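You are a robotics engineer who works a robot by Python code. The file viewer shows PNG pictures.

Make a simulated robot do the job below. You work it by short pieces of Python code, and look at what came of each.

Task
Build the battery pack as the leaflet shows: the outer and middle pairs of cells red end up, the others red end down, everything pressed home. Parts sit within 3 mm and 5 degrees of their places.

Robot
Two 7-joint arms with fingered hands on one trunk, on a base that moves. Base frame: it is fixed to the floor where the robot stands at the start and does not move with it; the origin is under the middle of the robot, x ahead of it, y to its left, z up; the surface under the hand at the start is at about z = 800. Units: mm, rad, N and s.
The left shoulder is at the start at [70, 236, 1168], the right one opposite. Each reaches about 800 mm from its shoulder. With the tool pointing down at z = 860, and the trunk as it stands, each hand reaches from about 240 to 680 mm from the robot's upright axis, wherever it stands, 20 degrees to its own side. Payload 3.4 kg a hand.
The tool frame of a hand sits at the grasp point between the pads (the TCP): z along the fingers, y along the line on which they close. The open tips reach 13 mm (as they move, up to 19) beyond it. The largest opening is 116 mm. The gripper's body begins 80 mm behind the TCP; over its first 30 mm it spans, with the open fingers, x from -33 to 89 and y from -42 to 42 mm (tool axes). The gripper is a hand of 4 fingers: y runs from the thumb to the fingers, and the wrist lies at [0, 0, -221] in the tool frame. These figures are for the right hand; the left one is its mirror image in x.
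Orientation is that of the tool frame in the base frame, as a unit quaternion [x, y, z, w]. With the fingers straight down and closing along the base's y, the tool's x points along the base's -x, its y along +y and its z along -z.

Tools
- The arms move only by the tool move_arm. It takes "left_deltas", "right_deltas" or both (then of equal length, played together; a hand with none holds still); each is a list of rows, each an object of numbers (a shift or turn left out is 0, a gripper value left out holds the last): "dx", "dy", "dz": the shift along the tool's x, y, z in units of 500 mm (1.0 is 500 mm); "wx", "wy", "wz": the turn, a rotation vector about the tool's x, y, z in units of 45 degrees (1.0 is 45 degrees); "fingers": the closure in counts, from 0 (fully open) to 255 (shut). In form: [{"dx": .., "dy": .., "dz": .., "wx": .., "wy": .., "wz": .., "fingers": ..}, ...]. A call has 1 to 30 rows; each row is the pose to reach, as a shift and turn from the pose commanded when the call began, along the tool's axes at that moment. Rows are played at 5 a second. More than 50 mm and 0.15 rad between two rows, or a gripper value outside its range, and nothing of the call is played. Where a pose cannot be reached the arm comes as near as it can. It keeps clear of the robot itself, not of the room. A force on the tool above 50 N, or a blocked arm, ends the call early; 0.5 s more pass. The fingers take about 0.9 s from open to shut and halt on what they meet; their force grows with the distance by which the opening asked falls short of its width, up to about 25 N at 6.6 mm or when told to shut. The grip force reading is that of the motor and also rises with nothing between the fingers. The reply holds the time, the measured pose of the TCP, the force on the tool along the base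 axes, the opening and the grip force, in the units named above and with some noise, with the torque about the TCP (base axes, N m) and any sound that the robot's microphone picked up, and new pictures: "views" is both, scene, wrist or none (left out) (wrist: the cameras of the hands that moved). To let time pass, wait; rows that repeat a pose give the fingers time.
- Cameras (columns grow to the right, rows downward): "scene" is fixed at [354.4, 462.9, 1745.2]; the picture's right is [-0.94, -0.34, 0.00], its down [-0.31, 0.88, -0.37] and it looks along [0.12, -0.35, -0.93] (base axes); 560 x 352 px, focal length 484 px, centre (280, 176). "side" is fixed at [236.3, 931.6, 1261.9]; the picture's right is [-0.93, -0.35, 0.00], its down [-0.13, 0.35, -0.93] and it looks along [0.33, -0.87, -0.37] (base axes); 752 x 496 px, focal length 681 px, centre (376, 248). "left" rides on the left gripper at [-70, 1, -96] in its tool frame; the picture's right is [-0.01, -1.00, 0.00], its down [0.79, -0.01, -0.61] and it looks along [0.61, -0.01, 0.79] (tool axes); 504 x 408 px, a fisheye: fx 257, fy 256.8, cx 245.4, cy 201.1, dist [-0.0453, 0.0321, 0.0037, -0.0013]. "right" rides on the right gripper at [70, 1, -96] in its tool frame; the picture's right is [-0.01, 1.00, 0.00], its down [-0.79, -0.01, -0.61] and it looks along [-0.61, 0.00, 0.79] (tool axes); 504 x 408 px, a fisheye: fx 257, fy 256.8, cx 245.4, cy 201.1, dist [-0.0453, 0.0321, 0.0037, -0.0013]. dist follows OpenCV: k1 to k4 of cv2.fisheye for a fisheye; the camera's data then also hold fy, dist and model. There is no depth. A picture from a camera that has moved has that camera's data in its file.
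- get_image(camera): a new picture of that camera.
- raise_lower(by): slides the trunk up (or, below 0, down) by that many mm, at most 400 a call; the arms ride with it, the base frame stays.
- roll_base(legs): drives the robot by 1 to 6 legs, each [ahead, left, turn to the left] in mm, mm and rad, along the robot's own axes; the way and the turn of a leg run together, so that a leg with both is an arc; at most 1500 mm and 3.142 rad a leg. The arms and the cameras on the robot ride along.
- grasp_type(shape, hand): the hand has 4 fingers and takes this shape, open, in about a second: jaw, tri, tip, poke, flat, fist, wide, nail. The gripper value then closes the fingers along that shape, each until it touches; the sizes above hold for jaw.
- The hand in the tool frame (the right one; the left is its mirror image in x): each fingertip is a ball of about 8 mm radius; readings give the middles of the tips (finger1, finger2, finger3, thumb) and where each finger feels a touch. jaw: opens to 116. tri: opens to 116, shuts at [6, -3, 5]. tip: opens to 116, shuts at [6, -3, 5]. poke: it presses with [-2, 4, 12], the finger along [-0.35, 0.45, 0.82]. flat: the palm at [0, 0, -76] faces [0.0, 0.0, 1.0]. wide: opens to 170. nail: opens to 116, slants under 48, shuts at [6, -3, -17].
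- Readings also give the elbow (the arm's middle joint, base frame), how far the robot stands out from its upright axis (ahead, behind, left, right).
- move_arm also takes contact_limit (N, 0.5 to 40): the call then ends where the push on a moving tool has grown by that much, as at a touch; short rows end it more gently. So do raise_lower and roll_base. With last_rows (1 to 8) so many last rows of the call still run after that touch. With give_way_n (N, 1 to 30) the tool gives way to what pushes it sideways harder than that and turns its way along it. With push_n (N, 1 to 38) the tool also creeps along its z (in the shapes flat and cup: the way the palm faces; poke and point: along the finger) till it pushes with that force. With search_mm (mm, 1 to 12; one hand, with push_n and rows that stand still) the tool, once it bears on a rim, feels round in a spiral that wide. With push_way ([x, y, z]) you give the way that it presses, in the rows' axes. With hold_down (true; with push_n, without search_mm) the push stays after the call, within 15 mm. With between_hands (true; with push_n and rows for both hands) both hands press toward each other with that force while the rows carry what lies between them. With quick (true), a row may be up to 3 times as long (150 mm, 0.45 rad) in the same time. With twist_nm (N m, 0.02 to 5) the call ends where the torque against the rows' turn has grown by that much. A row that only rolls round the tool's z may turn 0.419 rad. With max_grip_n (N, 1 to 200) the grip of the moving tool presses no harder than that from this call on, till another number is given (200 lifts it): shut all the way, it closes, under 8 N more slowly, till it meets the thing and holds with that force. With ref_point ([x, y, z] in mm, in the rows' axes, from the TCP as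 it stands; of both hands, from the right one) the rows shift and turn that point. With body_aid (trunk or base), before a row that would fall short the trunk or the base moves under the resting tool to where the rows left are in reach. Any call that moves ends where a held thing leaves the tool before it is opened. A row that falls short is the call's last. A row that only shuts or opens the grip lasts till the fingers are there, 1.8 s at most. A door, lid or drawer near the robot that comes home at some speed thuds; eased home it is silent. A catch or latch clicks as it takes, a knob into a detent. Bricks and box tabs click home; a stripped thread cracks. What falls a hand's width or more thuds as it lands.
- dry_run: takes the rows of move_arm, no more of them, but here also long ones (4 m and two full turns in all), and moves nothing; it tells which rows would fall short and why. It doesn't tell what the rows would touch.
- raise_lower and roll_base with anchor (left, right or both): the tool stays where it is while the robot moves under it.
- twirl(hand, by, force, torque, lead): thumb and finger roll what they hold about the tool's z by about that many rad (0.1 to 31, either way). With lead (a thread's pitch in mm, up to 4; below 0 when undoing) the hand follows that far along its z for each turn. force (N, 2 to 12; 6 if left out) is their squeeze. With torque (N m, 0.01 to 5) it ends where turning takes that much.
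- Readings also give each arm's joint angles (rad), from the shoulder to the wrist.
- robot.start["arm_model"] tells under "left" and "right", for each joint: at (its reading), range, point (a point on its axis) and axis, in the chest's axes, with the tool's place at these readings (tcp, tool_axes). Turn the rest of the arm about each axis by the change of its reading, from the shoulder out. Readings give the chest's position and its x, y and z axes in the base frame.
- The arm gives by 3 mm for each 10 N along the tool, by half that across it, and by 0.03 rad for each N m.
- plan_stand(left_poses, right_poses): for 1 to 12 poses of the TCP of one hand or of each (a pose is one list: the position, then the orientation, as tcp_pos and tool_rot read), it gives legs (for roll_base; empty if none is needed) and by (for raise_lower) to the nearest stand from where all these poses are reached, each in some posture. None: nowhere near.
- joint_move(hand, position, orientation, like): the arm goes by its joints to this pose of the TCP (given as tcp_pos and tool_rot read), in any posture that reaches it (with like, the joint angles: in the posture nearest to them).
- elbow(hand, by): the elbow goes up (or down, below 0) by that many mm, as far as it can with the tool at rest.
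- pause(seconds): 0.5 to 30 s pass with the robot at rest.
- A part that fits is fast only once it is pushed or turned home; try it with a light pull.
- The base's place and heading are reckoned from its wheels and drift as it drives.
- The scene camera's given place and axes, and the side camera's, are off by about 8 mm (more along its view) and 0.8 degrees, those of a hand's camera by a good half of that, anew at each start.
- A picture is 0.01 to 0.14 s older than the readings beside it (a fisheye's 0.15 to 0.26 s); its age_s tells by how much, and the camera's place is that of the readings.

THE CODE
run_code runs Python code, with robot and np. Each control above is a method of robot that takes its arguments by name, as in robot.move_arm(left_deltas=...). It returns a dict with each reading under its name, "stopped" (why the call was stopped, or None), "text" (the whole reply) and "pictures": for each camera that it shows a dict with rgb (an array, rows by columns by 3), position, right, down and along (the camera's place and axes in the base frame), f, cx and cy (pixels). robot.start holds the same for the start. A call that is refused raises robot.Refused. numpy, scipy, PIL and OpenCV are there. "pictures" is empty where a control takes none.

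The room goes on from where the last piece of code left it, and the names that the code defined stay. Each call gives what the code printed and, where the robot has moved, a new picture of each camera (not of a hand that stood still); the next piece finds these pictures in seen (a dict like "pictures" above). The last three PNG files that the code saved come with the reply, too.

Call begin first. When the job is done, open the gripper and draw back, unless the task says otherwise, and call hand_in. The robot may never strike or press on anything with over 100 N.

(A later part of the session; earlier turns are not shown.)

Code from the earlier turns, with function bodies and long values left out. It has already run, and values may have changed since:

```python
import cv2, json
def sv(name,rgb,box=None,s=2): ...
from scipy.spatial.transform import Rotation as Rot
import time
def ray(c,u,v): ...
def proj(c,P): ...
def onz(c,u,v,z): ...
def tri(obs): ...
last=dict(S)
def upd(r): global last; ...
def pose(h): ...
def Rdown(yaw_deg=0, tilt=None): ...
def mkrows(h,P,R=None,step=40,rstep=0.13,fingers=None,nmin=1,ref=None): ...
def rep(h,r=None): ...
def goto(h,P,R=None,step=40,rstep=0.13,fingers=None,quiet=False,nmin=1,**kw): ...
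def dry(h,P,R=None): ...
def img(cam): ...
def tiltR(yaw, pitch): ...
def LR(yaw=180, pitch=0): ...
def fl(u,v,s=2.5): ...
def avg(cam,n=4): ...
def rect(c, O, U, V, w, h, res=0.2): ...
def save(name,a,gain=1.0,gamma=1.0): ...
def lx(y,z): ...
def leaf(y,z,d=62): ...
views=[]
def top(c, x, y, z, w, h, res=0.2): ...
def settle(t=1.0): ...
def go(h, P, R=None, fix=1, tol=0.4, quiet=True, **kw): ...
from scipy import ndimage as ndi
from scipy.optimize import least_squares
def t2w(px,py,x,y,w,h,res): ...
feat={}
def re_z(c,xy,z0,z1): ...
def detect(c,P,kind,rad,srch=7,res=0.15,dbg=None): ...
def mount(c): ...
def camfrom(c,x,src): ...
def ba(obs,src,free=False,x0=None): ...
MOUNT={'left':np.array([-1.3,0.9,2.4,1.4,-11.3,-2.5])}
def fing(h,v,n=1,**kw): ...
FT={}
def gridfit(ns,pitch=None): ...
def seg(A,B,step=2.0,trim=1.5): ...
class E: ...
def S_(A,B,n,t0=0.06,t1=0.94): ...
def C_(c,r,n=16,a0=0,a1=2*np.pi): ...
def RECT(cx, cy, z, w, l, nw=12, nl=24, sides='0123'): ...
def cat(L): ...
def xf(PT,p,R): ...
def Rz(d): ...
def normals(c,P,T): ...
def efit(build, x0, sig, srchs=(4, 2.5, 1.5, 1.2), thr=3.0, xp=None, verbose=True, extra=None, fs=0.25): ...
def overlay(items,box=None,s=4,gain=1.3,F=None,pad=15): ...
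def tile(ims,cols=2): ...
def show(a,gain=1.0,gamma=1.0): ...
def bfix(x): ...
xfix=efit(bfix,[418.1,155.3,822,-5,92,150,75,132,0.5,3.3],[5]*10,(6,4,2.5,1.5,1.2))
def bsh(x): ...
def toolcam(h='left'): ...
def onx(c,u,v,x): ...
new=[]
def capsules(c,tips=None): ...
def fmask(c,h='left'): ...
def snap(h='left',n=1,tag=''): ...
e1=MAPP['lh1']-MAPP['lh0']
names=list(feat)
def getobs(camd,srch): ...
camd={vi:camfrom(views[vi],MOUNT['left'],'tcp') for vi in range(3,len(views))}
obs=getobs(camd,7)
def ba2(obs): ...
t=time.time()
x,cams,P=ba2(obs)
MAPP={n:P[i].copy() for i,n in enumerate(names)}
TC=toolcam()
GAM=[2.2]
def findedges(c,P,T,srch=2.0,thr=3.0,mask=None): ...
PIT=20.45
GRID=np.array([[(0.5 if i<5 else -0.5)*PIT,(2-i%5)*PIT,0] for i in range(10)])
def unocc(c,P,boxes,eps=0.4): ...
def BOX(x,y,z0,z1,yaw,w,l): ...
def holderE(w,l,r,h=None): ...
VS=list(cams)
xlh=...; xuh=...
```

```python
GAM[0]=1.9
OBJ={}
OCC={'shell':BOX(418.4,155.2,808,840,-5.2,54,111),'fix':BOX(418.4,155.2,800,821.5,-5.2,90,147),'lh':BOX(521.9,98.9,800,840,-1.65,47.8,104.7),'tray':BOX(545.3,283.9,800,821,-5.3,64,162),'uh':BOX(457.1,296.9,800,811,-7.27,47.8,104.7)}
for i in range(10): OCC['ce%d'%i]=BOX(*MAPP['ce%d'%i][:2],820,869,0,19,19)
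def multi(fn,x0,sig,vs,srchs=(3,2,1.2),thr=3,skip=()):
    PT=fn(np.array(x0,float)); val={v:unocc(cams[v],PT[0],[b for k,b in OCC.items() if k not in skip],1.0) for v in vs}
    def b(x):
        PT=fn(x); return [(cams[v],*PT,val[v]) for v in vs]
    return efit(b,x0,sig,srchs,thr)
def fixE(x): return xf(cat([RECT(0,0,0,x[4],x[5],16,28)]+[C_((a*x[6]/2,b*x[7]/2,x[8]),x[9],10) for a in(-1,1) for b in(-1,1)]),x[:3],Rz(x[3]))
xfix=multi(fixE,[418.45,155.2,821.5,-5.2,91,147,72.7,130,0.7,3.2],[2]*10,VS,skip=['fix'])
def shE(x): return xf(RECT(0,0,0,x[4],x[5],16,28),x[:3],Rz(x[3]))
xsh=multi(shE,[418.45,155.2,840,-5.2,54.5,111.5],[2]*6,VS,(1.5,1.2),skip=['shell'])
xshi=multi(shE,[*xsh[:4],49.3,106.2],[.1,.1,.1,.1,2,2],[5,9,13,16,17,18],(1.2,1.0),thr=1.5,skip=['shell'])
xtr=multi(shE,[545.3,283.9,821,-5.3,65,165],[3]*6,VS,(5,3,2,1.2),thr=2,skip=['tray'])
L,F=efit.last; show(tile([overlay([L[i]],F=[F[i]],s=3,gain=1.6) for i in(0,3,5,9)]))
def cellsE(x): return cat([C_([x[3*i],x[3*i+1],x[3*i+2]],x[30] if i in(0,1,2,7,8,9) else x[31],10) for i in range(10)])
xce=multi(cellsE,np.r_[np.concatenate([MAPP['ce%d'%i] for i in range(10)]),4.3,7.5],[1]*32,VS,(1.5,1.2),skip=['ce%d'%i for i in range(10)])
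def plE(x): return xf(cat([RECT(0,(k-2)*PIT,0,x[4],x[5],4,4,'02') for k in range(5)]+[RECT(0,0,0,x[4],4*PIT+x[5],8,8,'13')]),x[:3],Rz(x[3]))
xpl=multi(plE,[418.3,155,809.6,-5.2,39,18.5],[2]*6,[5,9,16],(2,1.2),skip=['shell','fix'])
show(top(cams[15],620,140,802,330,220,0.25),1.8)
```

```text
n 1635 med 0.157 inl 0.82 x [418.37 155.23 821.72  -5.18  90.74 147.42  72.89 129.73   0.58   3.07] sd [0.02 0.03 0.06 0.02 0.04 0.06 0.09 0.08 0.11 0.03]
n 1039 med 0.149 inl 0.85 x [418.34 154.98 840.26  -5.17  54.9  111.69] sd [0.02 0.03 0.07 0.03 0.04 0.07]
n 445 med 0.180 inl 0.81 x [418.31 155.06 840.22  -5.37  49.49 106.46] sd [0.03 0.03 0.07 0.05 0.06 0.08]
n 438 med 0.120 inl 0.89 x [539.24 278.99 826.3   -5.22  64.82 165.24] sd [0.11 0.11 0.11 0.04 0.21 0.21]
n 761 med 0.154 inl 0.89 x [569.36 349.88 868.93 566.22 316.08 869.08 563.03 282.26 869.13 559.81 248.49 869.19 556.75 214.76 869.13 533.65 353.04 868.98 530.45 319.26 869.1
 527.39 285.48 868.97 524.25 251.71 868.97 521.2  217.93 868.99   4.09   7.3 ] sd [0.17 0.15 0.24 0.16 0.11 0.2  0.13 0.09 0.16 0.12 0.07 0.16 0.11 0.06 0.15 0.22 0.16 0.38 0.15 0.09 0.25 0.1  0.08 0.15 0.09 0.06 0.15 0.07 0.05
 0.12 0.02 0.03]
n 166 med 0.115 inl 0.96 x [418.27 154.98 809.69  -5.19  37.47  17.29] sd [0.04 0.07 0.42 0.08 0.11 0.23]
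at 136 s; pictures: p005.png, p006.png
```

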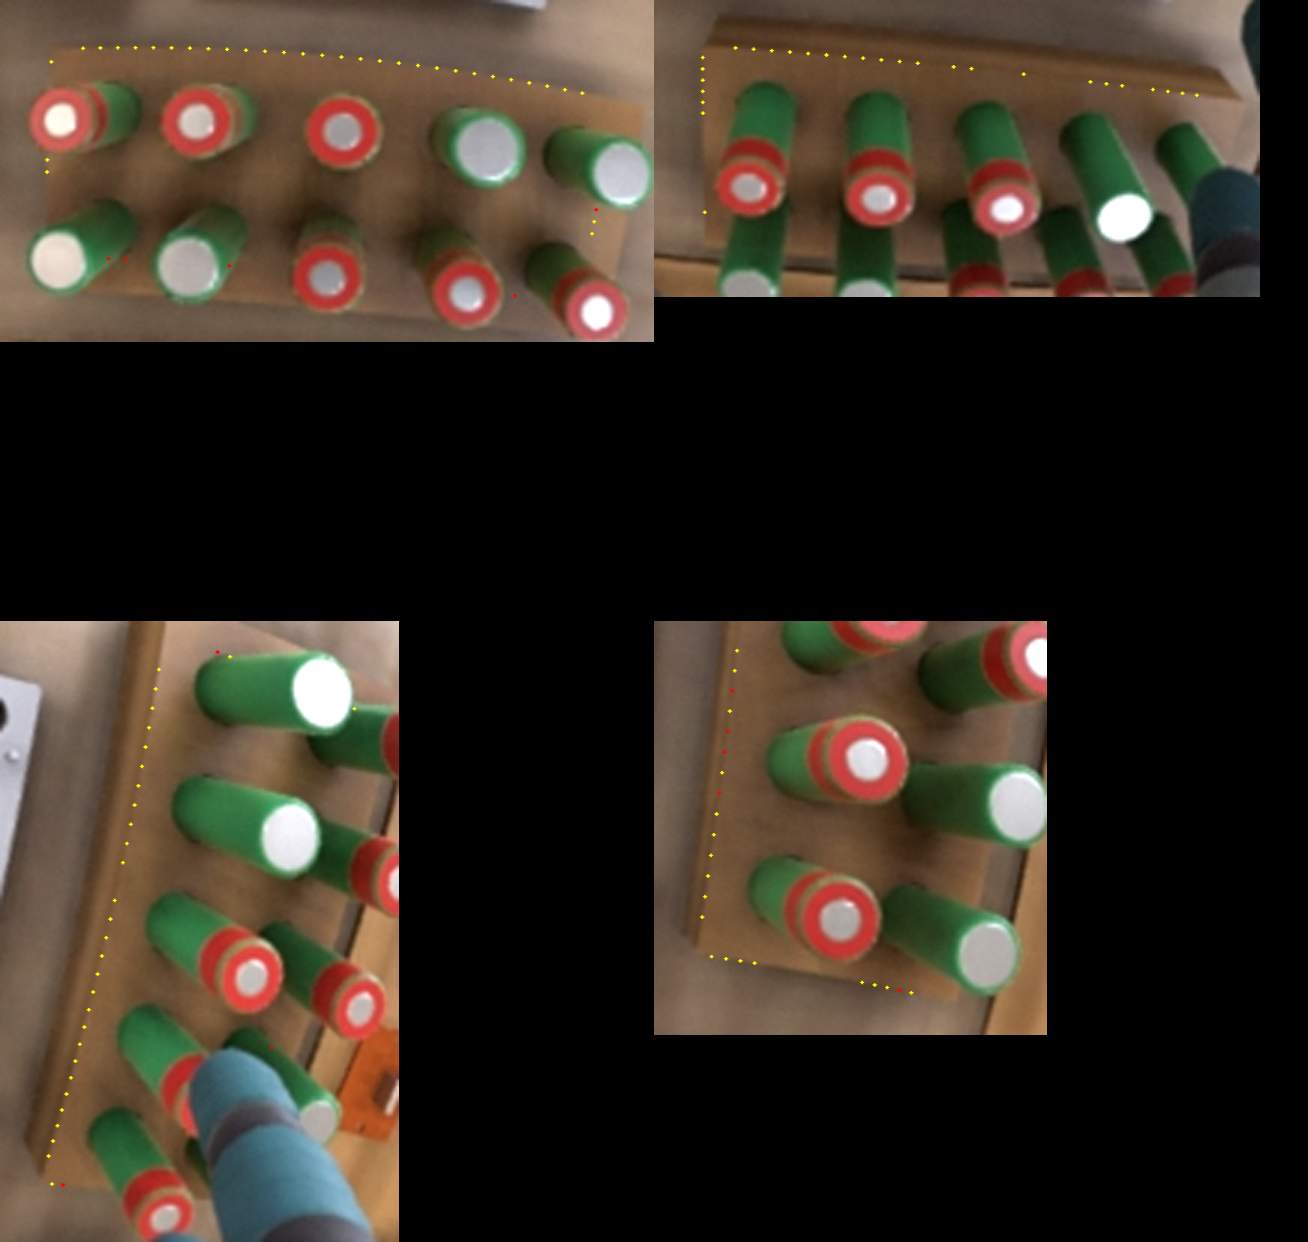

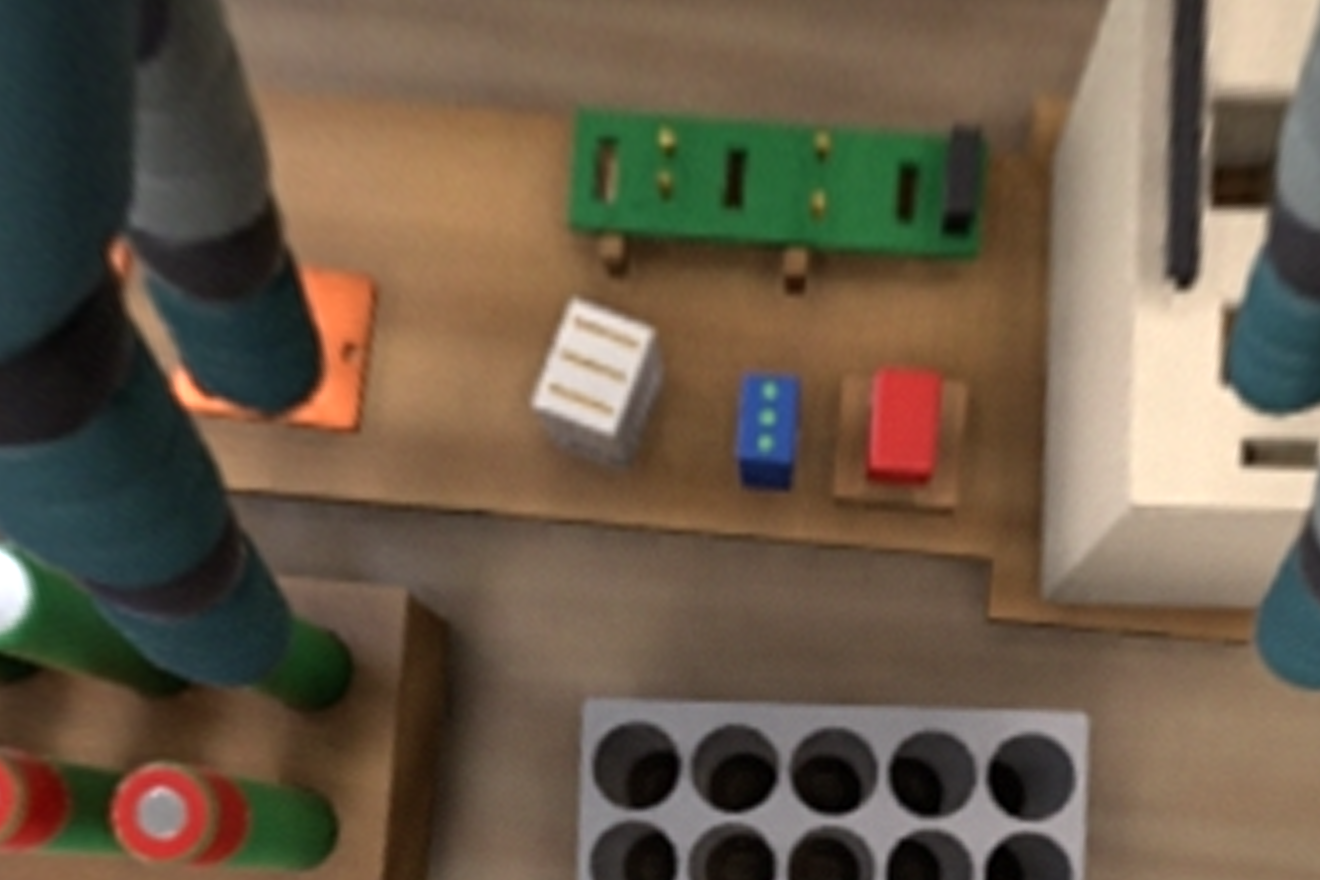

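```python
OCC['tray']=BOX(545.3,283.9,800,826,-5.3,76,174)
xtr=multi(shE,[545.3,283.9,826.3,-5.3,76.5,174.5],[.3,.3,1,1,3,3],VS,(2,1.2),thr=2,skip=['tray'])
def matE(x): return cat([S_([x[0],90,x[2]],[x[1],370,x[2]],40,0,1)])
p0=t2w(980,556,620,140,330,220,0.25);p1=t2w(240,492,620,140,330,220,0.25);sl=(p1[0]-p0[0])/(p1[1]-p0[1])
xmat=multi(matE,[p0[0]+sl*(90-p0[1]),p0[0]+sl*(370-p0[1]),802],[3,3,2],VS,(3,2,1.2),thr=2)
def tabE(x): return cat([S_([x[0],-60,x[2]],[x[1],400,x[2]],60,0,1)])
xtab=multi(tabE,[329,371,800],[5,5,2],VS,(6,4,2,1.2),thr=5)
LM={'fix':fixE(xfix),'shell':shE(xsh),'tray':shE(xtr),'mat':matE(xmat),'tab':tabE(xtab),
    'lh':xf(holderE(47.8,104.7,9.33),xlh[:3],Rz(xlh[3])),'uh':xf(holderE(47.85,104.7,6.36),xuh[:3],Rz(xuh[3])),'plates':plE(xpl)}
CELL={i:xce[3*i:3*i+3].copy() for i in range(10)}
for i in range(10): LM['ce%d'%i]=C_(CELL[i],xce[30] if i in(0,1,2,7,8,9) else xce[31],10)
OCC['shell']=None; del OCC['shell']
SH=np.array([418.32,155.0,0]);SY=-5.18;RS=Rz(SY)
def W(x,y,z): return SH+RS.apply([x,y,0])+[0,0,z]
for k,(a,b,w,l) in enumerate([(26,0,2.8,111.6),(-26,0,2.8,111.6),(0,54.5,54.8,2.8),(0,-54.5,54.8,2.8)]):
    OCC['shell%d'%k]=BOX(*W(a,b,0)[:2],808,840.2,SY,w,l)
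TCS={'left':TC}
def camR(c): return Rot.from_matrix(np.stack([c['right'],c['down'],c['along']],1))
def toolpose(c):
    T=TCS[c['hand']];R=camR(c)*camR(T).inv(); return c['position']-R.apply(T['position']),R
HELD={}
def loc(c,verbose=False,extra_occ=(),srchs=(4,2.5,1.5,1.2),sig=(1.2,1.2,1.2,3,3,3),use=None):
    h=c['hand']
    a=camfrom(c,np.zeros(6),'tcp') if h=='left' else c
    d=dict(c)
    for k in('position','right','down','along'): d[k]=(a[k]+c[k])/2
    c0=camfrom(d,MOUNT[h],'cam')
    occ=dict(OCC)
    if h in HELD:
        p,R=toolpose(c0); hp,hR,hs=HELD[h]; occ['held']=(p+R.apply(hp),R*hR,hs)
    Ps=[];Ts=[]
    for k,(P,T) in LM.items():
        if use is not None and k not in use: continue
        ok=unocc(c0,P,[b for n,b in occ.items() if not n.startswith(k) and n!='held']+list(extra_occ),0.8)
        if 'held' in occ: ok&=unocc(c0,P,[occ['held']],-1.5)
        ok&=((P-c0['position'])@c0['along'])>20
        Ps.append(P[ok]);Ts.append(T[ok])
    P=np.vstack(Ps);T=np.vstack(Ts)
    x=efit(lambda x:[(camfrom(c0,x,'cam'),P,T)],np.zeros(6),sig,srchs,verbose=verbose)
    r=camfrom(c0,x,'cam'); r['p'],r['Rt']=toolpose(r); r['q']=efit.q; r['sd']=efit.sd; r['dx']=x; r['fit']=efit.last
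    return r
def eul(R): return (R*Rot.from_quat([0,1,0,0]).inv()).as_euler('ZYX',degrees=True)
def look(h='left',n=1,quiet=False,**kw):
    global V
    c=loc(snap(h,n),**kw); VIS[h]=c; V=c
    if not quiet: print(f"  look {h}: p={c['p']} ypr={eul(c['Rt'])} read-diff={c['p']-c['tcp']} q={c['q'][0]},{c['q'][1]:.2f},{c['q'][2]:.2f} sd={c['sd'][:3]}")
    return c
VIS={}
def vmove(h,P,R=None,ref=None,wait=0.5,step=30,nmin=2,**kw):
    c=VIS[h]; ref=ref or (c['p'],c['Rt'])
    rows=mkrows(h,P,R,step=step,nmin=nmin,ref=ref,fingers=kw.pop('fingers',None))
    r=upd(robot.move_arm(**{h+'_deltas':rows},**kw))
    if r['stopped']: rep(h)
    if wait: settle(wait)
    return r
def rel(h,d,dR=None,**kw):
    p,R=pose(h); return vmove(h,p+np.asarray(d,float),R if dR is None else dR*R,ref=(p,R),**kw) 
goto('left',[480,130,930],LR(20,0),quiet=True)
Rg=LR(90-1.65,0)
goto('left',[521.9,98.9,900],Rg,fingers=90); settle(1)
c=look()
for i in range(2):
    vmove('left',[521.9,98.9,880],Rg); c=look()
for d in ([0.5,0,0],[0.5,0,0],[-1,0,0],[0,0.5,0],[0,-0.5,0],[0,0,-1]):
    p=c['p'];rel('left',d); c=look(quiet=True); print(d,c['p']-p)
show(overlay(c['fit'][0],F=c['fit'][1],s=2.5,box=(0,0,504,408)))
```

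```text
n 560 med 0.123 inl 0.90 x [545.17 283.63 826.3   -5.19  75.83 175.49] sd [0.05 0.06 0.09 0.03 0.08 0.12]
n 281 med 0.098 inl 0.99 x [593.17 618.59 803.71] sd [0.14 0.16 0.21]
n 518 med 0.108 inl 0.92 x [329.11 370.75 798.96] sd [0.09 0.08 0.16]
[141.1] left p=[519.9  98.7 897.4] yaw/ty/tx=[88.38  0.08  0.08] F=[-0.4, -0.5, 0.0] T=[0.0, 0.0, -0.02] gap=74.3 gf=0.1 stop=None
  look left: p=[520.62  99.29 898.01] ypr=[88.39 -0.08  0.02] read-diff=[0.72 0.39 0.61] q=321,0.09,0.95 sd=[0.14 0.2  0.12]
  look left: p=[521.72 100.01 880.23] ypr=[88.36 -0.05  0.1 ] read-diff=[ 0.92 -0.39 -0.87] q=308,0.11,0.95 sd=[0.13 0.17 0.11]
  look left: p=[521.13  97.86 880.85] ypr=[88.35 -0.04  0.09] read-diff=[-0.47  1.06 -0.55] q=307,0.12,0.93 sd=[0.14 0.18 0.11]
[0.5, 0, 0] [0.67 0.54 0.56]
[0.5, 0, 0] [ 0.69 -0.19  0.03]
[-1, 0, 0] [-1.22 -0.13 -0.54]
[0, 0.5, 0] [0.69 0.57 0.59]
[0, -0.5, 0] [-0.01 -0.01 -0.03]
[0, 0, -1] [-0.31  0.15 -1.58]
at 151 s; pictures: scene, left, side, p007.png
```

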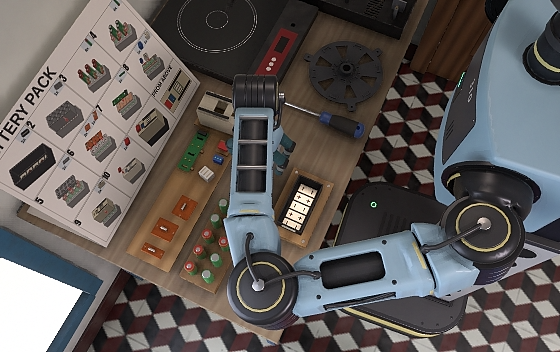

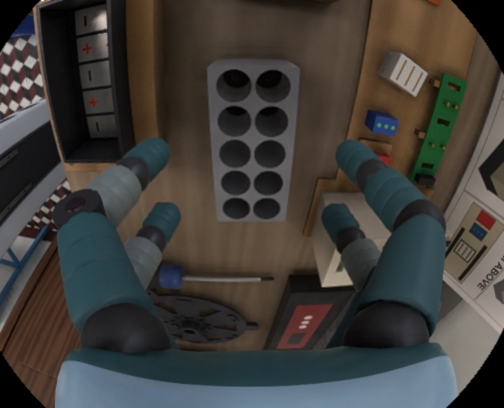

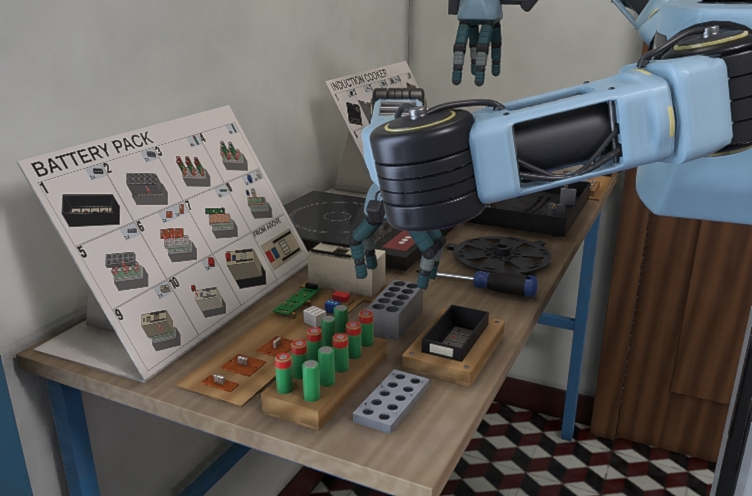

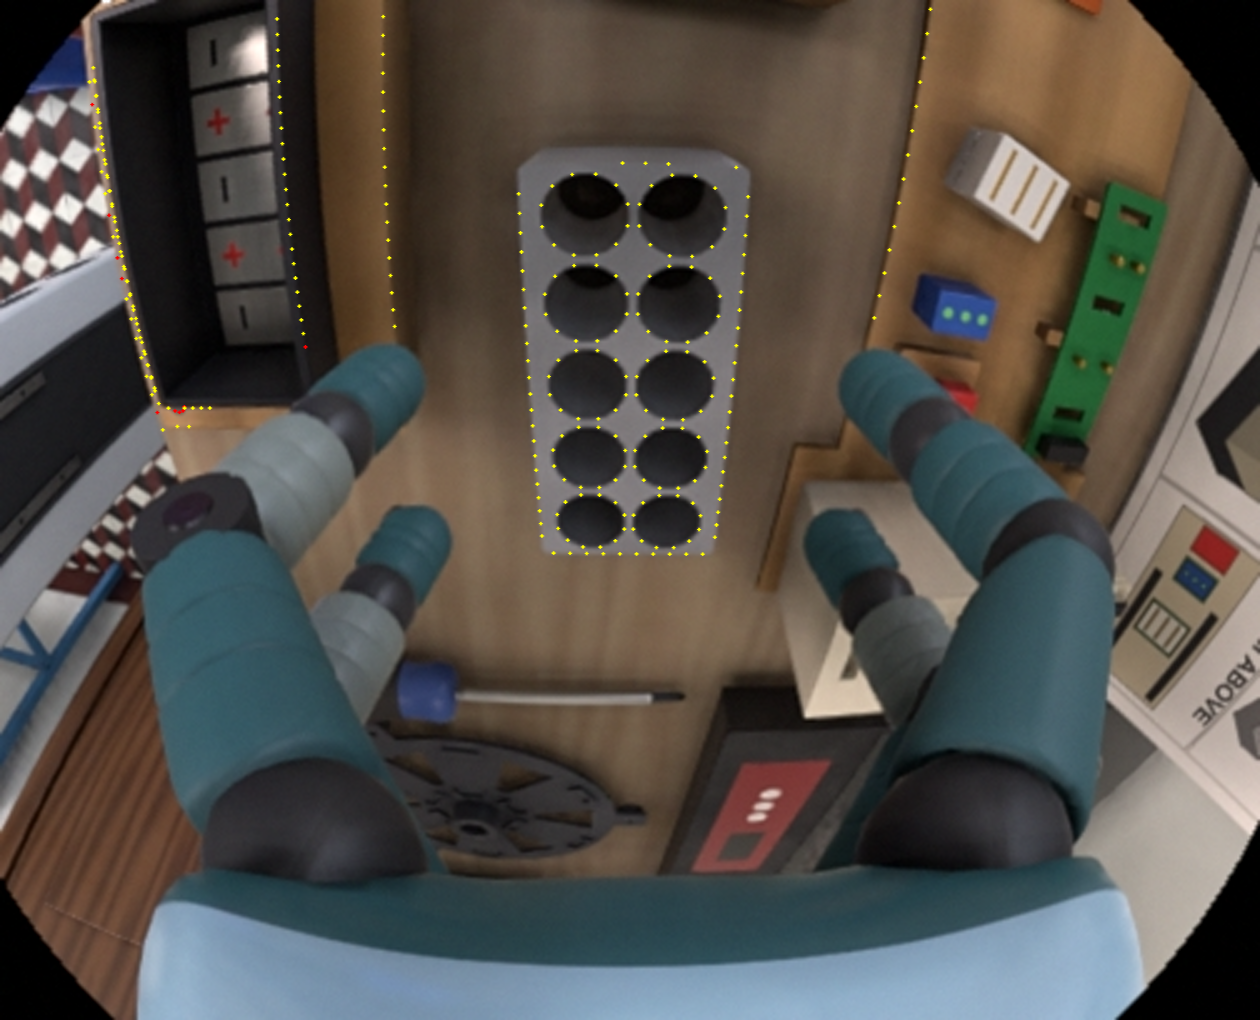

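```python
def servo(h,P,R,tol=0.5,n=4,gain=0.8,**kw):
    for i in range(n):
        c=VIS[h]; e=np.asarray(P)-c['p']; er=(R*c['Rt'].inv()).as_rotvec()
        if np.linalg.norm(e)<tol and np.linalg.norm(er)<0.004: break
        g=gain if np.linalg.norm(e)<3 else 1
        r=vmove(h,c['p']+g*e,R,**kw)
        look(h,quiet=True)
        if r['stopped']: break
    c=VIS[h]; print('  servo',i,'err',np.asarray(P)-c['p'],np.degrees((R*c['Rt'].inv()).as_rotvec()),'q %d %.2f %.2f'%c['q'])
vmove('left',[521.9,98.9,848],Rg,step=15,contact_limit=5); look()
servo('left',[521.9,98.9,839],Rg,0.6,contact_limit=5)
r=upd(robot.move_arm(left_deltas=[{'fingers':v} for v in(110,125,135,145,155,170,190,190)],max_grip_n=20)); print(r['text'])
c=look()
```

```text
look left: p=[521.59  98.26 849.01] ypr=[88.36  0.06 -0.27] read-diff=[ 1.99  0.06 -0.59] q=244,0.09,0.98 sd=[0.12 0.12 0.07]
  servo 3 err [-1.02  0.11  0.11] [ 0.05  0.12 -0.01] q 238 0.10 0.99
clock: 161.9
left_tcp_pos: [522.7, 99.8, 838.4]
left_tool_rot: [-0.696, 0.718, -0.002, 0.0]
left_ft_force: [1.0, 0.1, 0.6]
left_mean force: [-0.25, -0.17, -0.18]
left_torque: [0.0, 0.03, -0.02]
left_finger_gap: 44.2
left_finger_force: 19.8
left_shape: jaw
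left_fingertips: [[-19.3, 29.0, 4.3], [19.0, 28.9, 4.3], [19.2, -28.4, 4.0], [-18.7, -28.1, 3.5]]
left_touch: [[-19.2, 24.0, 4.2], [19.2, 23.3, 4.2], [19.0, -24.4, 3.8], [-19.0, -23.5, 4.1]]
left_joint angles: [1.258, 0.63, -1.539, 1.85, -1.861, 1.491, 1.196]
left_elbow: [389.5, 374.9, 1091.3]
right_tcp_pos: [492.6, -223.7, 1116.5]
right_tool_rot: [-0.001, 1.0, 0.001, 0.0]
right_ft_force: [0.6, 0.2, 0.4]
right_mean force: [-0.04, 0.12, 0.03]
right_torque: [-0.01, 0.0, 0.0]
right_finger_gap: 115.9
right_finger_force: 0.0
right_shape: jaw
right_fingertips: [[18.7, 66.2, 4.7], [-19.0, 66.3, 5.6], [-18.9, -66.5, 4.8], [18.9, -66.1, 5.3]]
right_joint angles: [2.368, 0.988, -1.923, 1.97, -1.058, 1.71, 2.513]
right_elbow: [291.2, -449.4, 1283.4]
left joints allow a turn about the tool's z of: [4.189, -2.094]
trunk travel left (down, up): [-673.0, 267.0]
robot x, y, heading: [94.4, 1.2, 0.005]
stands out: [493.0, 263.0, 434.0, 521.0]
chest position: [96.8, -1.3, 1164.2]
chest axes: [[1.0, 0.0014, -0.0026], [-0.0014, 1.0, 0.0005], [0.0026, -0.0004, 1.0]]
  look left: p=[521.89  98.64 837.99] ypr=[88.91  0.64 -0.46] read-diff=[-0.81 -1.16 -0.41] q=200,0.18,0.77 sd=[0.16 0.13 0.08]
at 162 s; pictures: scene, left, side
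```

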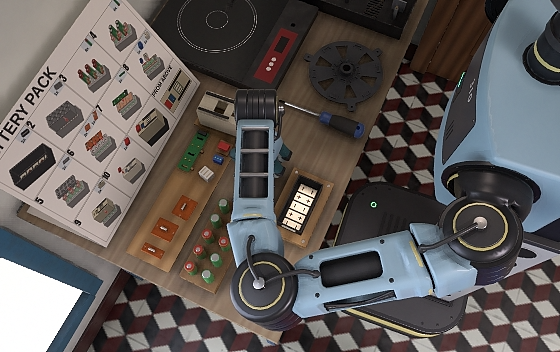

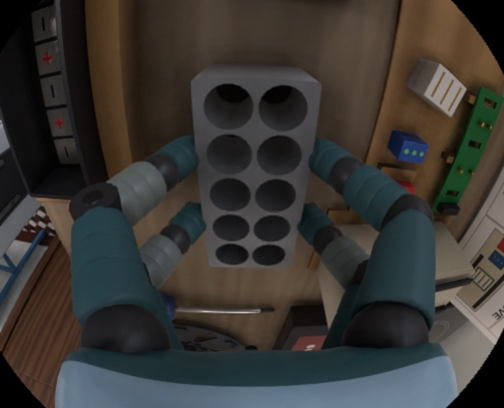

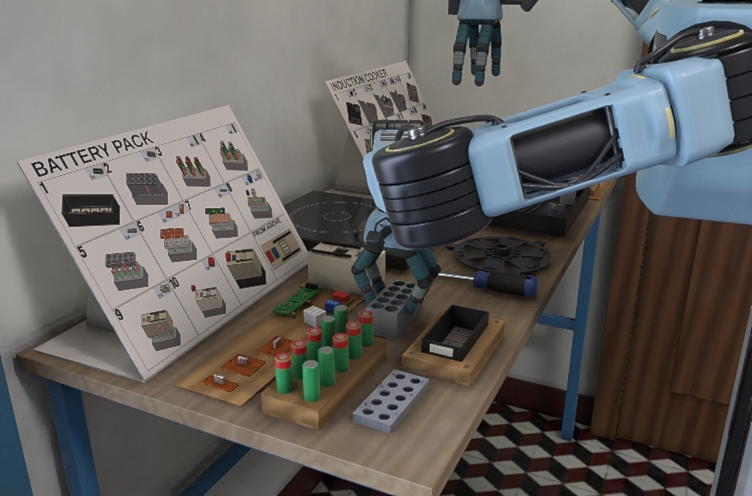

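```python
def incam(c):
    d=dict(TCS[c['hand']]); d['rgb']=c['rgb']; d['mask']=c['mask']; return d
def posefit(cs,PT,p0,R0,sig=(2,2,2,2,2,2),srchs=(4,2.5,1.5,1.2),thr=2.0,verbose=False,valid=None):
    # x: shift (mm), rotvec (deg) in the frame of the cams
    def b(x):
        Q=xf(PT,p0+x[:3],Rot.from_rotvec(np.radians(x[3:]))*R0)
        return [(c,*Q) if valid is None else (c,*Q,valid[i]) for i,c in enumerate(cs)]
    x=efit(b,np.zeros(6),sig,srchs,thr,verbose=verbose)
    return p0+x[:3],Rot.from_rotvec(np.radians(x[3:]))*R0
LHE=holderE(47.8,104.7,9.33)
c=V; hp=c['Rt'].inv().apply(xlh[:3]-c['p']); hR=c['Rt'].inv()*Rz(xlh[3])
hp,hR=posefit([incam(c)],LHE,hp,hR,verbose=True)
del LM['lh']; del OCC['lh']
rel('left',[0,0,60],step=15,wait=0); rep('left')
c=snap(); hp,hR=posefit([incam(c)],LHE,hp,hR,verbose=True); print(hp,(hR*(Rg.inv()*Rz(xlh[3])).inv()).as_rotvec()*57.3)
HELD['left']=(hp+hR.apply([0,0,-20]),hR,np.array([24,52.4,20]))
def tool_for(Pp,Rp):
    R=Rp*hR.inv(); return np.asarray(Pp)-R.apply(hp),R
def partpose(c): return c['p']+c['Rt'].apply(hp),c['Rt']*hR
def inpack(p,R): return RS.inv().apply(p-SH),(RS.inv()*R).as_euler('ZYX',degrees=True)
P_,R_=tool_for(W(0,0,895),RS)
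goto('left',P_,R_,step=25); settle(0.5); c=look()
print(inpack(*partpose(c)))
show(overlay(c['fit'][0]+[(c,*xf(LHE,*partpose(c)))],s=2.5,box=(0,0,504,408)))
```

```text
n 158 med 0.083 inl 0.99 x [ 0.18 -0.01  0.37  0.56  0.27  0.23] sd [0.06 0.03 0.1  0.22 0.1  0.05]
[163.5] left p=[521.7  97.8 901. ] yaw/ty/tx=[88.22 -0.16 -0.16] F=[0.3, -0.8, -0.3] T=[0.02, -0.02, 0.0] gap=44.3 gf=20.2 stop=None left_touch=[[-19.7, 24.0, 3.7], [19.6, 24.3, 3.9], [19.3, -24.1, 4.8], [-19.0, -24.3, 3.3]]
n 158 med 0.082 inl 0.99 x [ 0.01  0.   -0.04  0.1  -0.16 -0.01] sd [0.06 0.03 0.1  0.22 0.11 0.05]
[-0.07 -0.03 -1.72] [ 0.2  -0.53  0.78]
[165.0] left p=[419.9 156.4 891.8] yaw/ty/tx=[85.7   0.57 -0.06] F=[0.7, -0.3, -0.8] T=[0.02, 0.01, -0.04] gap=44.2 gf=19.7 stop=None left_touch=[[-18.7, 24.2, 4.7], [18.8, 24.2, 4.6], [19.0, -24.8, 4.4], [-18.7, -24.1, 3.3]]
  look left: p=[418.82 156.83 892.16] ypr=[85.66  0.09  0.63] read-diff=[-0.58 -0.07 -0.14] q=167,0.13,0.86 sd=[0.22 0.2  0.15]
(array([  0.38,   1.94, 893.87]), array([0.07, 0.43, 0.43]))
at 166 s; pictures: scene, left, side, p008.png
```

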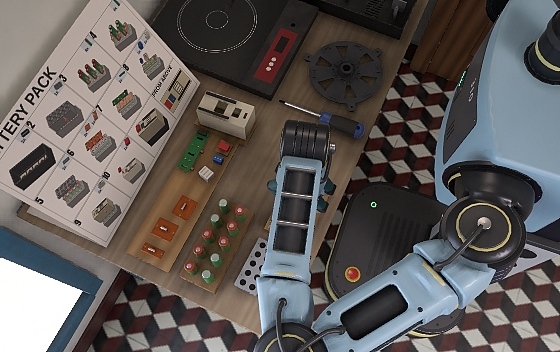

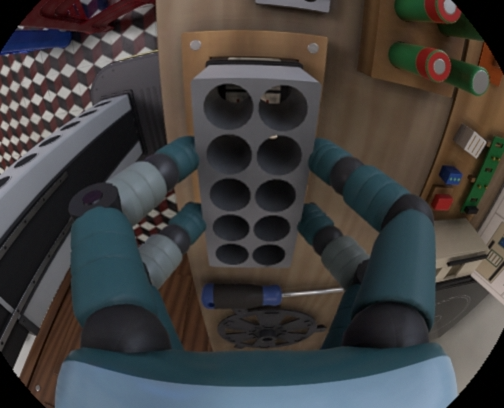

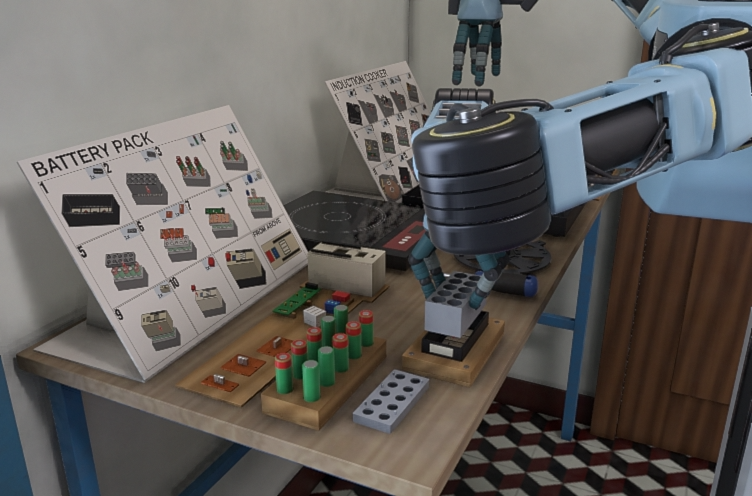

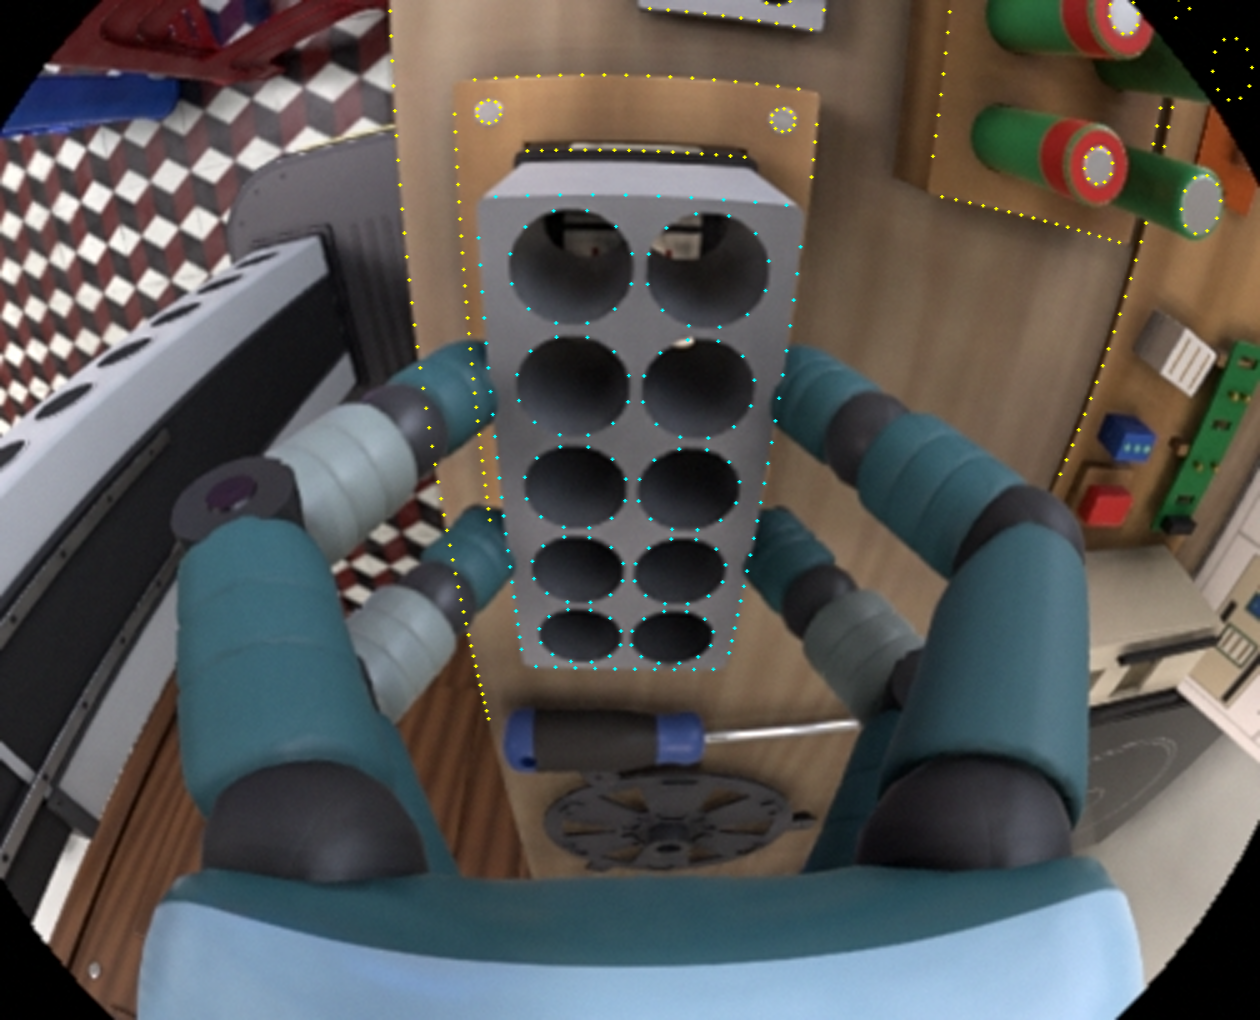

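```python
LHE2=cat([LHE,S_([-23.9,52.35,-40],[23.9,52.35,-40],16),S_([-23.9,52.35,0],[-23.9,52.35,-40],10),S_([23.9,52.35,0],[23.9,52.35,-40],10)])
hp,hR=posefit([incam(c)],LHE2,hp,hR,srchs=(2,1.2),verbose=True)
P_,R_=tool_for(W(0,0,883),RS)
servo('left',P_,R_,0.45,n=7,gain=0.6)
print(inpack(*partpose(V)))
r=rel('left',[0,0,-8],step=2,contact_limit=4); rep('left',r); c=look()
hp,hR=posefit([incam(c)],LHE2,hp,hR,srchs=(2,1.2),verbose=True);print(inpack(*partpose(V)))
```

```text
n 186 med 0.087 inl 0.89 x [ 0.01 -0.    0.07 -0.06  0.05 -0.03] sd [0.04 0.03 0.07 0.22 0.07 0.05]
  servo 6 err [-0.39 -0.05  0.22] [0.08 0.11 0.2 ] q 146 0.17 0.86
(array([  0.38,   0.09, 882.78]), array([-0.2 , -0.12, -0.07]))
[175.9] left p=[418.2 154.4 873.5] yaw/ty/tx=[85.38  0.03 -0.65] F=[-0.1, 0.1, -0.4] T=[-0.02, -0.04, 0.01] gap=43.8 gf=19.9 stop=None left_touch=[[-18.8, 23.2, 3.7], [18.9, 24.8, 4.1], [18.5, -23.4, 3.9], [-19.6, -25.3, 3.8]]
  look left: p=[418.12 154.68 872.87] ypr=[85.36  0.5   0.  ] read-diff=[ 0.22  0.38 -0.53] q=142,0.18,0.77 sd=[0.19 0.2  0.14]
n 191 med 0.105 inl 0.89 x [-0.02 -0.13  0.08 -0.15  0.2   0.07] sd [0.04 0.03 0.08 0.21 0.08 0.05]
(array([ -0.02,  -0.25, 874.43]), array([-0.28,  0.01, -0.22]))
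at 176 s; pictures: scene, left, side
```

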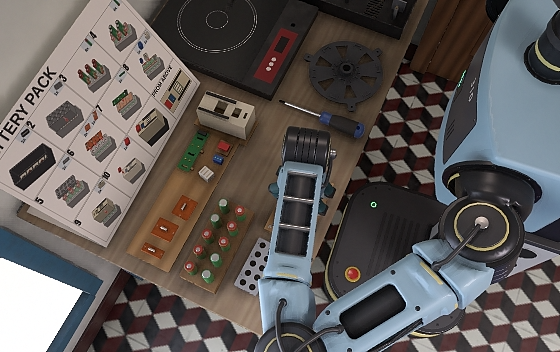

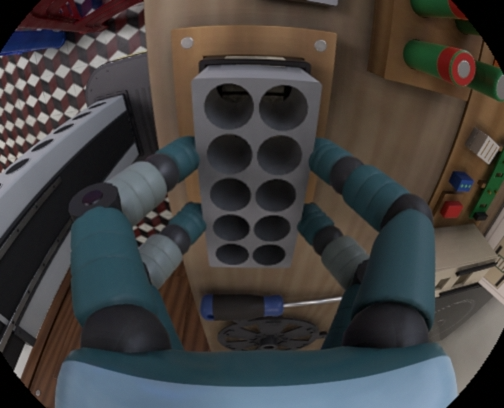

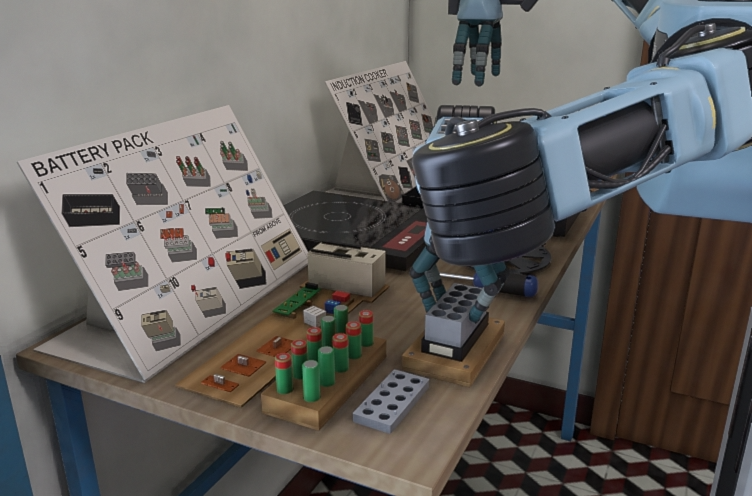

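```python
def brief(r=None):
    r=r or last
    std=('clock','left_','right_','left joints','right joints','trunk','robot x','stands','chest')
    L=[l for l in r['text'].split('\n') if not l.startswith(std)]
    if L: print('   >>',' | '.join(L))
def rep(h,r=None):
    r=r or last
    p=np.array(r[h+'_tcp_pos'])
    print(f"[{r['clock']}] {h} p={p} F={r.get(h+'_mean force',r[h+'_ft_force'])} T={r[h+'_torque']} gap={r[h+'_finger_gap']} gf={r[h+'_finger_force']} touch={len(r.get(h+'_touch') or [])}")
    brief(r)
_upd=upd
def upd(r):
    global last
    last=r
    if any(k in r['text'] for k in('sound','click','thud','crack','heard')): print('   SOUND at',r['clock']); brief(r)
    return r
r=rel('left',[0,0,-24],step=2,contact_limit=5); rep('left'); c=look()
hp,hR=posefit([incam(c)],LHE,hp,hR,srchs=(2,1.2),verbose=True);print(inpack(*partpose(V)))
```

```text
[180.0] left p=[418.7 154.6 849.3] F=[-0.5, 0.8, 3.3] T=[0.01, -0.01, 0.01] gap=43.8 gf=19.8 touch=4
   >> stopped in row 13 (left hand): the force on the tool changed by as much as was asked; the commanded pose now lies on the row's line, as far along as the tool got
[180.5] left p=[418.5 154.9 849.4] F=[0.09, 0.5, 2.42] T=[0.0, -0.03, 0.04] gap=43.8 gf=19.9 touch=4
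  look left: p=[418.25 155.05 850.  ] ypr=[85.27  0.6  -0.04] read-diff=[-0.25  0.15  0.6 ] q=122,0.17,0.75 sd=[0.16 0.21 0.13]
n 154 med 0.076 inl 0.95 x [-0.   -0.01  0.01  0.03 -0.   -0.02] sd [0.06 0.03 0.1  0.22 0.1  0.05]
(array([  0.1 ,   0.14, 851.56]), array([-0.35, -0.07, -0.31]))
at 180 s; pictures: scene, left, side
```

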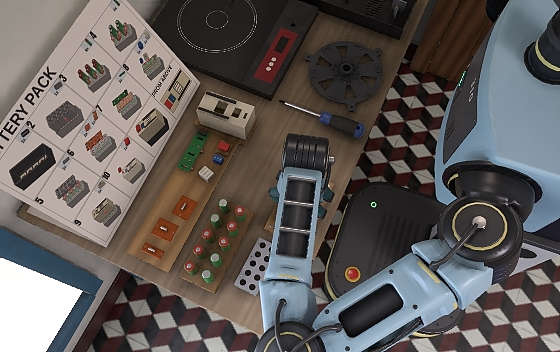

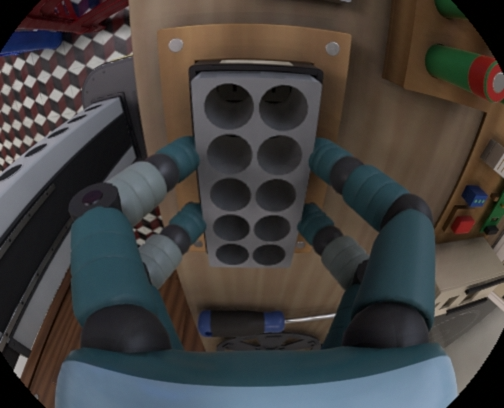

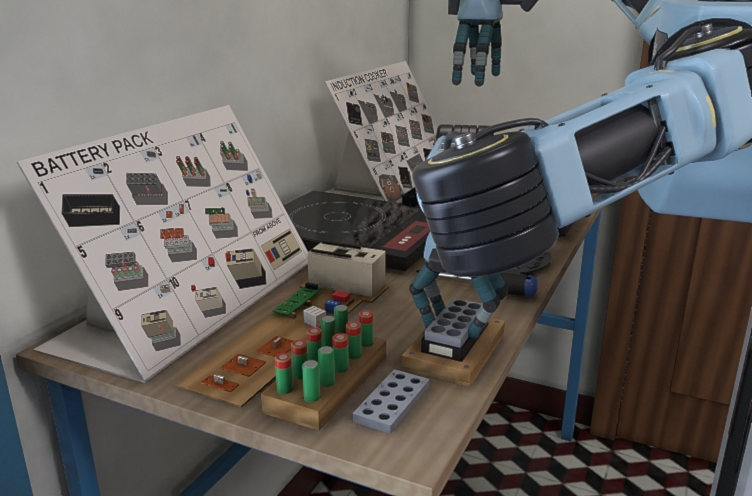

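```python
upd(robot.move_arm(left_deltas=[{'fingers':v} for v in(140,125,115,115)])); rep('left')
HELD.pop('left')
rel('left',[0,0,28],step=10)
OCC['lh']=BOX(*SH[:2],810,850,SY,47.8,104.7)
c=look()
pl,Rl=posefit([c],LHE,W(0,0,850),RS,verbose=True); print(inpack(pl,Rl))
def press(h,F,n=6,way=None,**kw):
    p,R=pose(h)
    if way is not None: kw['push_way']=[float(v) for v in R.inv().apply(way)]
    r=upd(robot.move_arm(**{h+'_deltas':[{'dz':0.0}]*n},push_n=F,**kw)); rep(h); return r
fing('left',240,3)
R_=LR(90+SY,0)
vmove('left',W(0,0,868),R_)
rel('left',[0,0,-12],step=2,contact_limit=4); rep('left')
press('left',15,6); press('left',28,8)
rel('left',[0,0,22],step=10); fing('left',110,2)
c=look()
pl,Rl=posefit([c],LHE,W(0,0,850),RS,verbose=True); print(inpack(pl,Rl))
```

```text
[182.2] left p=[418.3 155.  848.9] F=[-0.07, -0.01, 0.7] T=[-0.03, -0.01, -0.02] gap=62.3 gf=0.0 touch=0
  look left: p=[418.96 155.7  877.46] ypr=[85.37  0.5  -0.08] read-diff=[0.86 1.2  0.16] q=239,0.22,0.79 sd=[0.15 0.2  0.1 ]
n 184 med 0.073 inl 1.00 x [-0.29 -0.14 -0.6   0.11 -0.09 -0.19] sd [0.03 0.06 0.13 0.14 0.29 0.05]
(array([ -0.27,  -0.17, 849.4 ]), array([-0.19, -0.08,  0.11]))
[189.1] left p=[417.6 154.7 856.3] F=[0.3, 0.43, 0.41] T=[0.0, 0.03, 0.02] gap=6.5 gf=0.0 touch=0
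[190.9] left p=[416.9 154.3 851.1] F=[0.12, 0.58, 9.89] T=[0.08, -0.12, 0.03] gap=6.4 gf=0.0 touch=4
[193.2] left p=[416.8 154.3 851.1] F=[-0.83, 2.08, 26.4] T=[0.09, -0.03, 0.07] gap=6.7 gf=0.0 touch=4
  look left: p=[412.72 155.51 865.24] ypr=[84.72  0.03  1.29] read-diff=[ 0.72 -1.09  0.54] q=244,0.24,0.66 sd=[0.13 0.17 0.09]
n 183 med 0.082 inl 0.99 x [ 0.91 -0.39 -0.37  0.12  0.19 -0.  ] sd [0.03 0.06 0.11 0.12 0.27 0.05]
(array([  0.95,  -0.31, 849.63]), array([-0. ,  0.2,  0.1]))
at 197 s; pictures: scene, left, side
```

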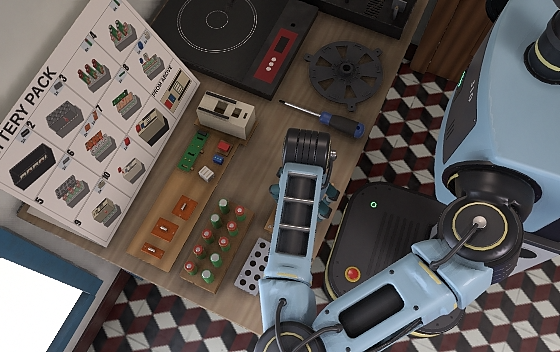

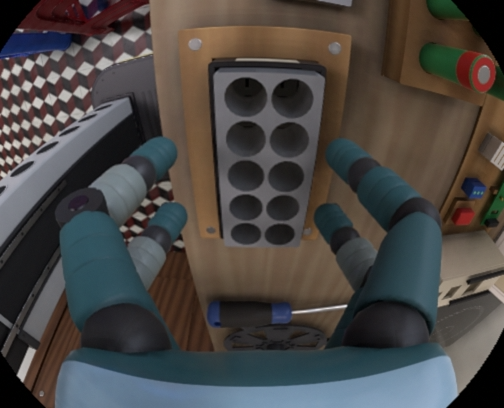

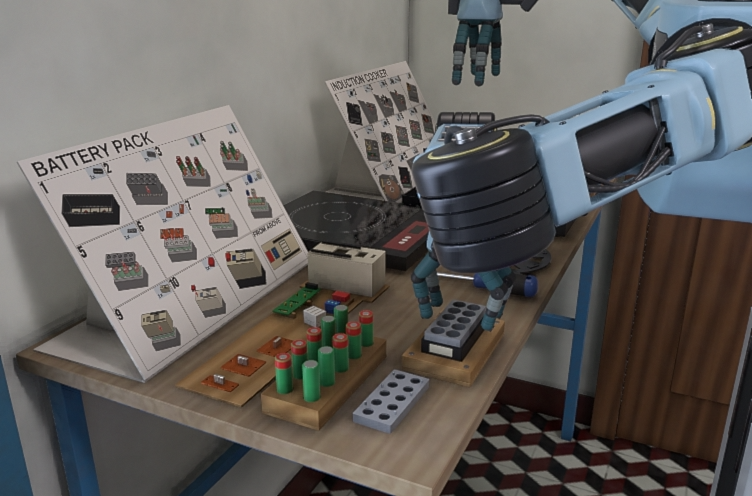

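```python
print(last['left_tool_rot'],eul(pose('left')[1]),last['left_joint angles'],last['chest position'],c['dx'])
show(overlay(c['fit'][0],F=c['fit'][1],s=4,box=(130,0,504,300)))
goto('left',[430,150,900],LR(90+SY,-10),fingers=0); settle(1)
c=look(); pl,Rl=posefit([c],LHE,W(0,0,850),RS,verbose=True); print(inpack(pl,Rl))
show(overlay(c['fit'][0],F=c['fit'][1],s=4,box=(130,0,504,300)))
```

```text
[-0.674, 0.739, 0.008, -0.008] [84.73  0.06  1.29] [1.229, 0.981, -1.538, 2.358, -1.864, 1.532, 1.286] [97.8, -0.7, 1166.8] [ 0.49  0.3   0.02  0.61 -0.89  0.06]
[198.4] left p=[435.7 147.6 899.6] F=[0.5, 0.1, 0.2] T=[0.01, -0.02, 0.0] gap=114.9 gf=0.0 touch=0
  look left: p=[435.27 147.58 899.6 ] ypr=[ 85.25 -10.08  -1.13] read-diff=[-0.73  0.48  0.4 ] q=327,0.20,0.78 sd=[0.19 0.21 0.12]
n 184 med 0.066 inl 1.00 x [ 0.65 -0.37 -0.7   0.01 -0.08  0.03] sd [0.04 0.05 0.18 0.23 0.46 0.06]
(array([  0.68,  -0.31, 849.3 ]), array([ 0.03, -0.07,  0.02]))
at 199 s; pictures: scene, left, side, p009.png, p010.png
```

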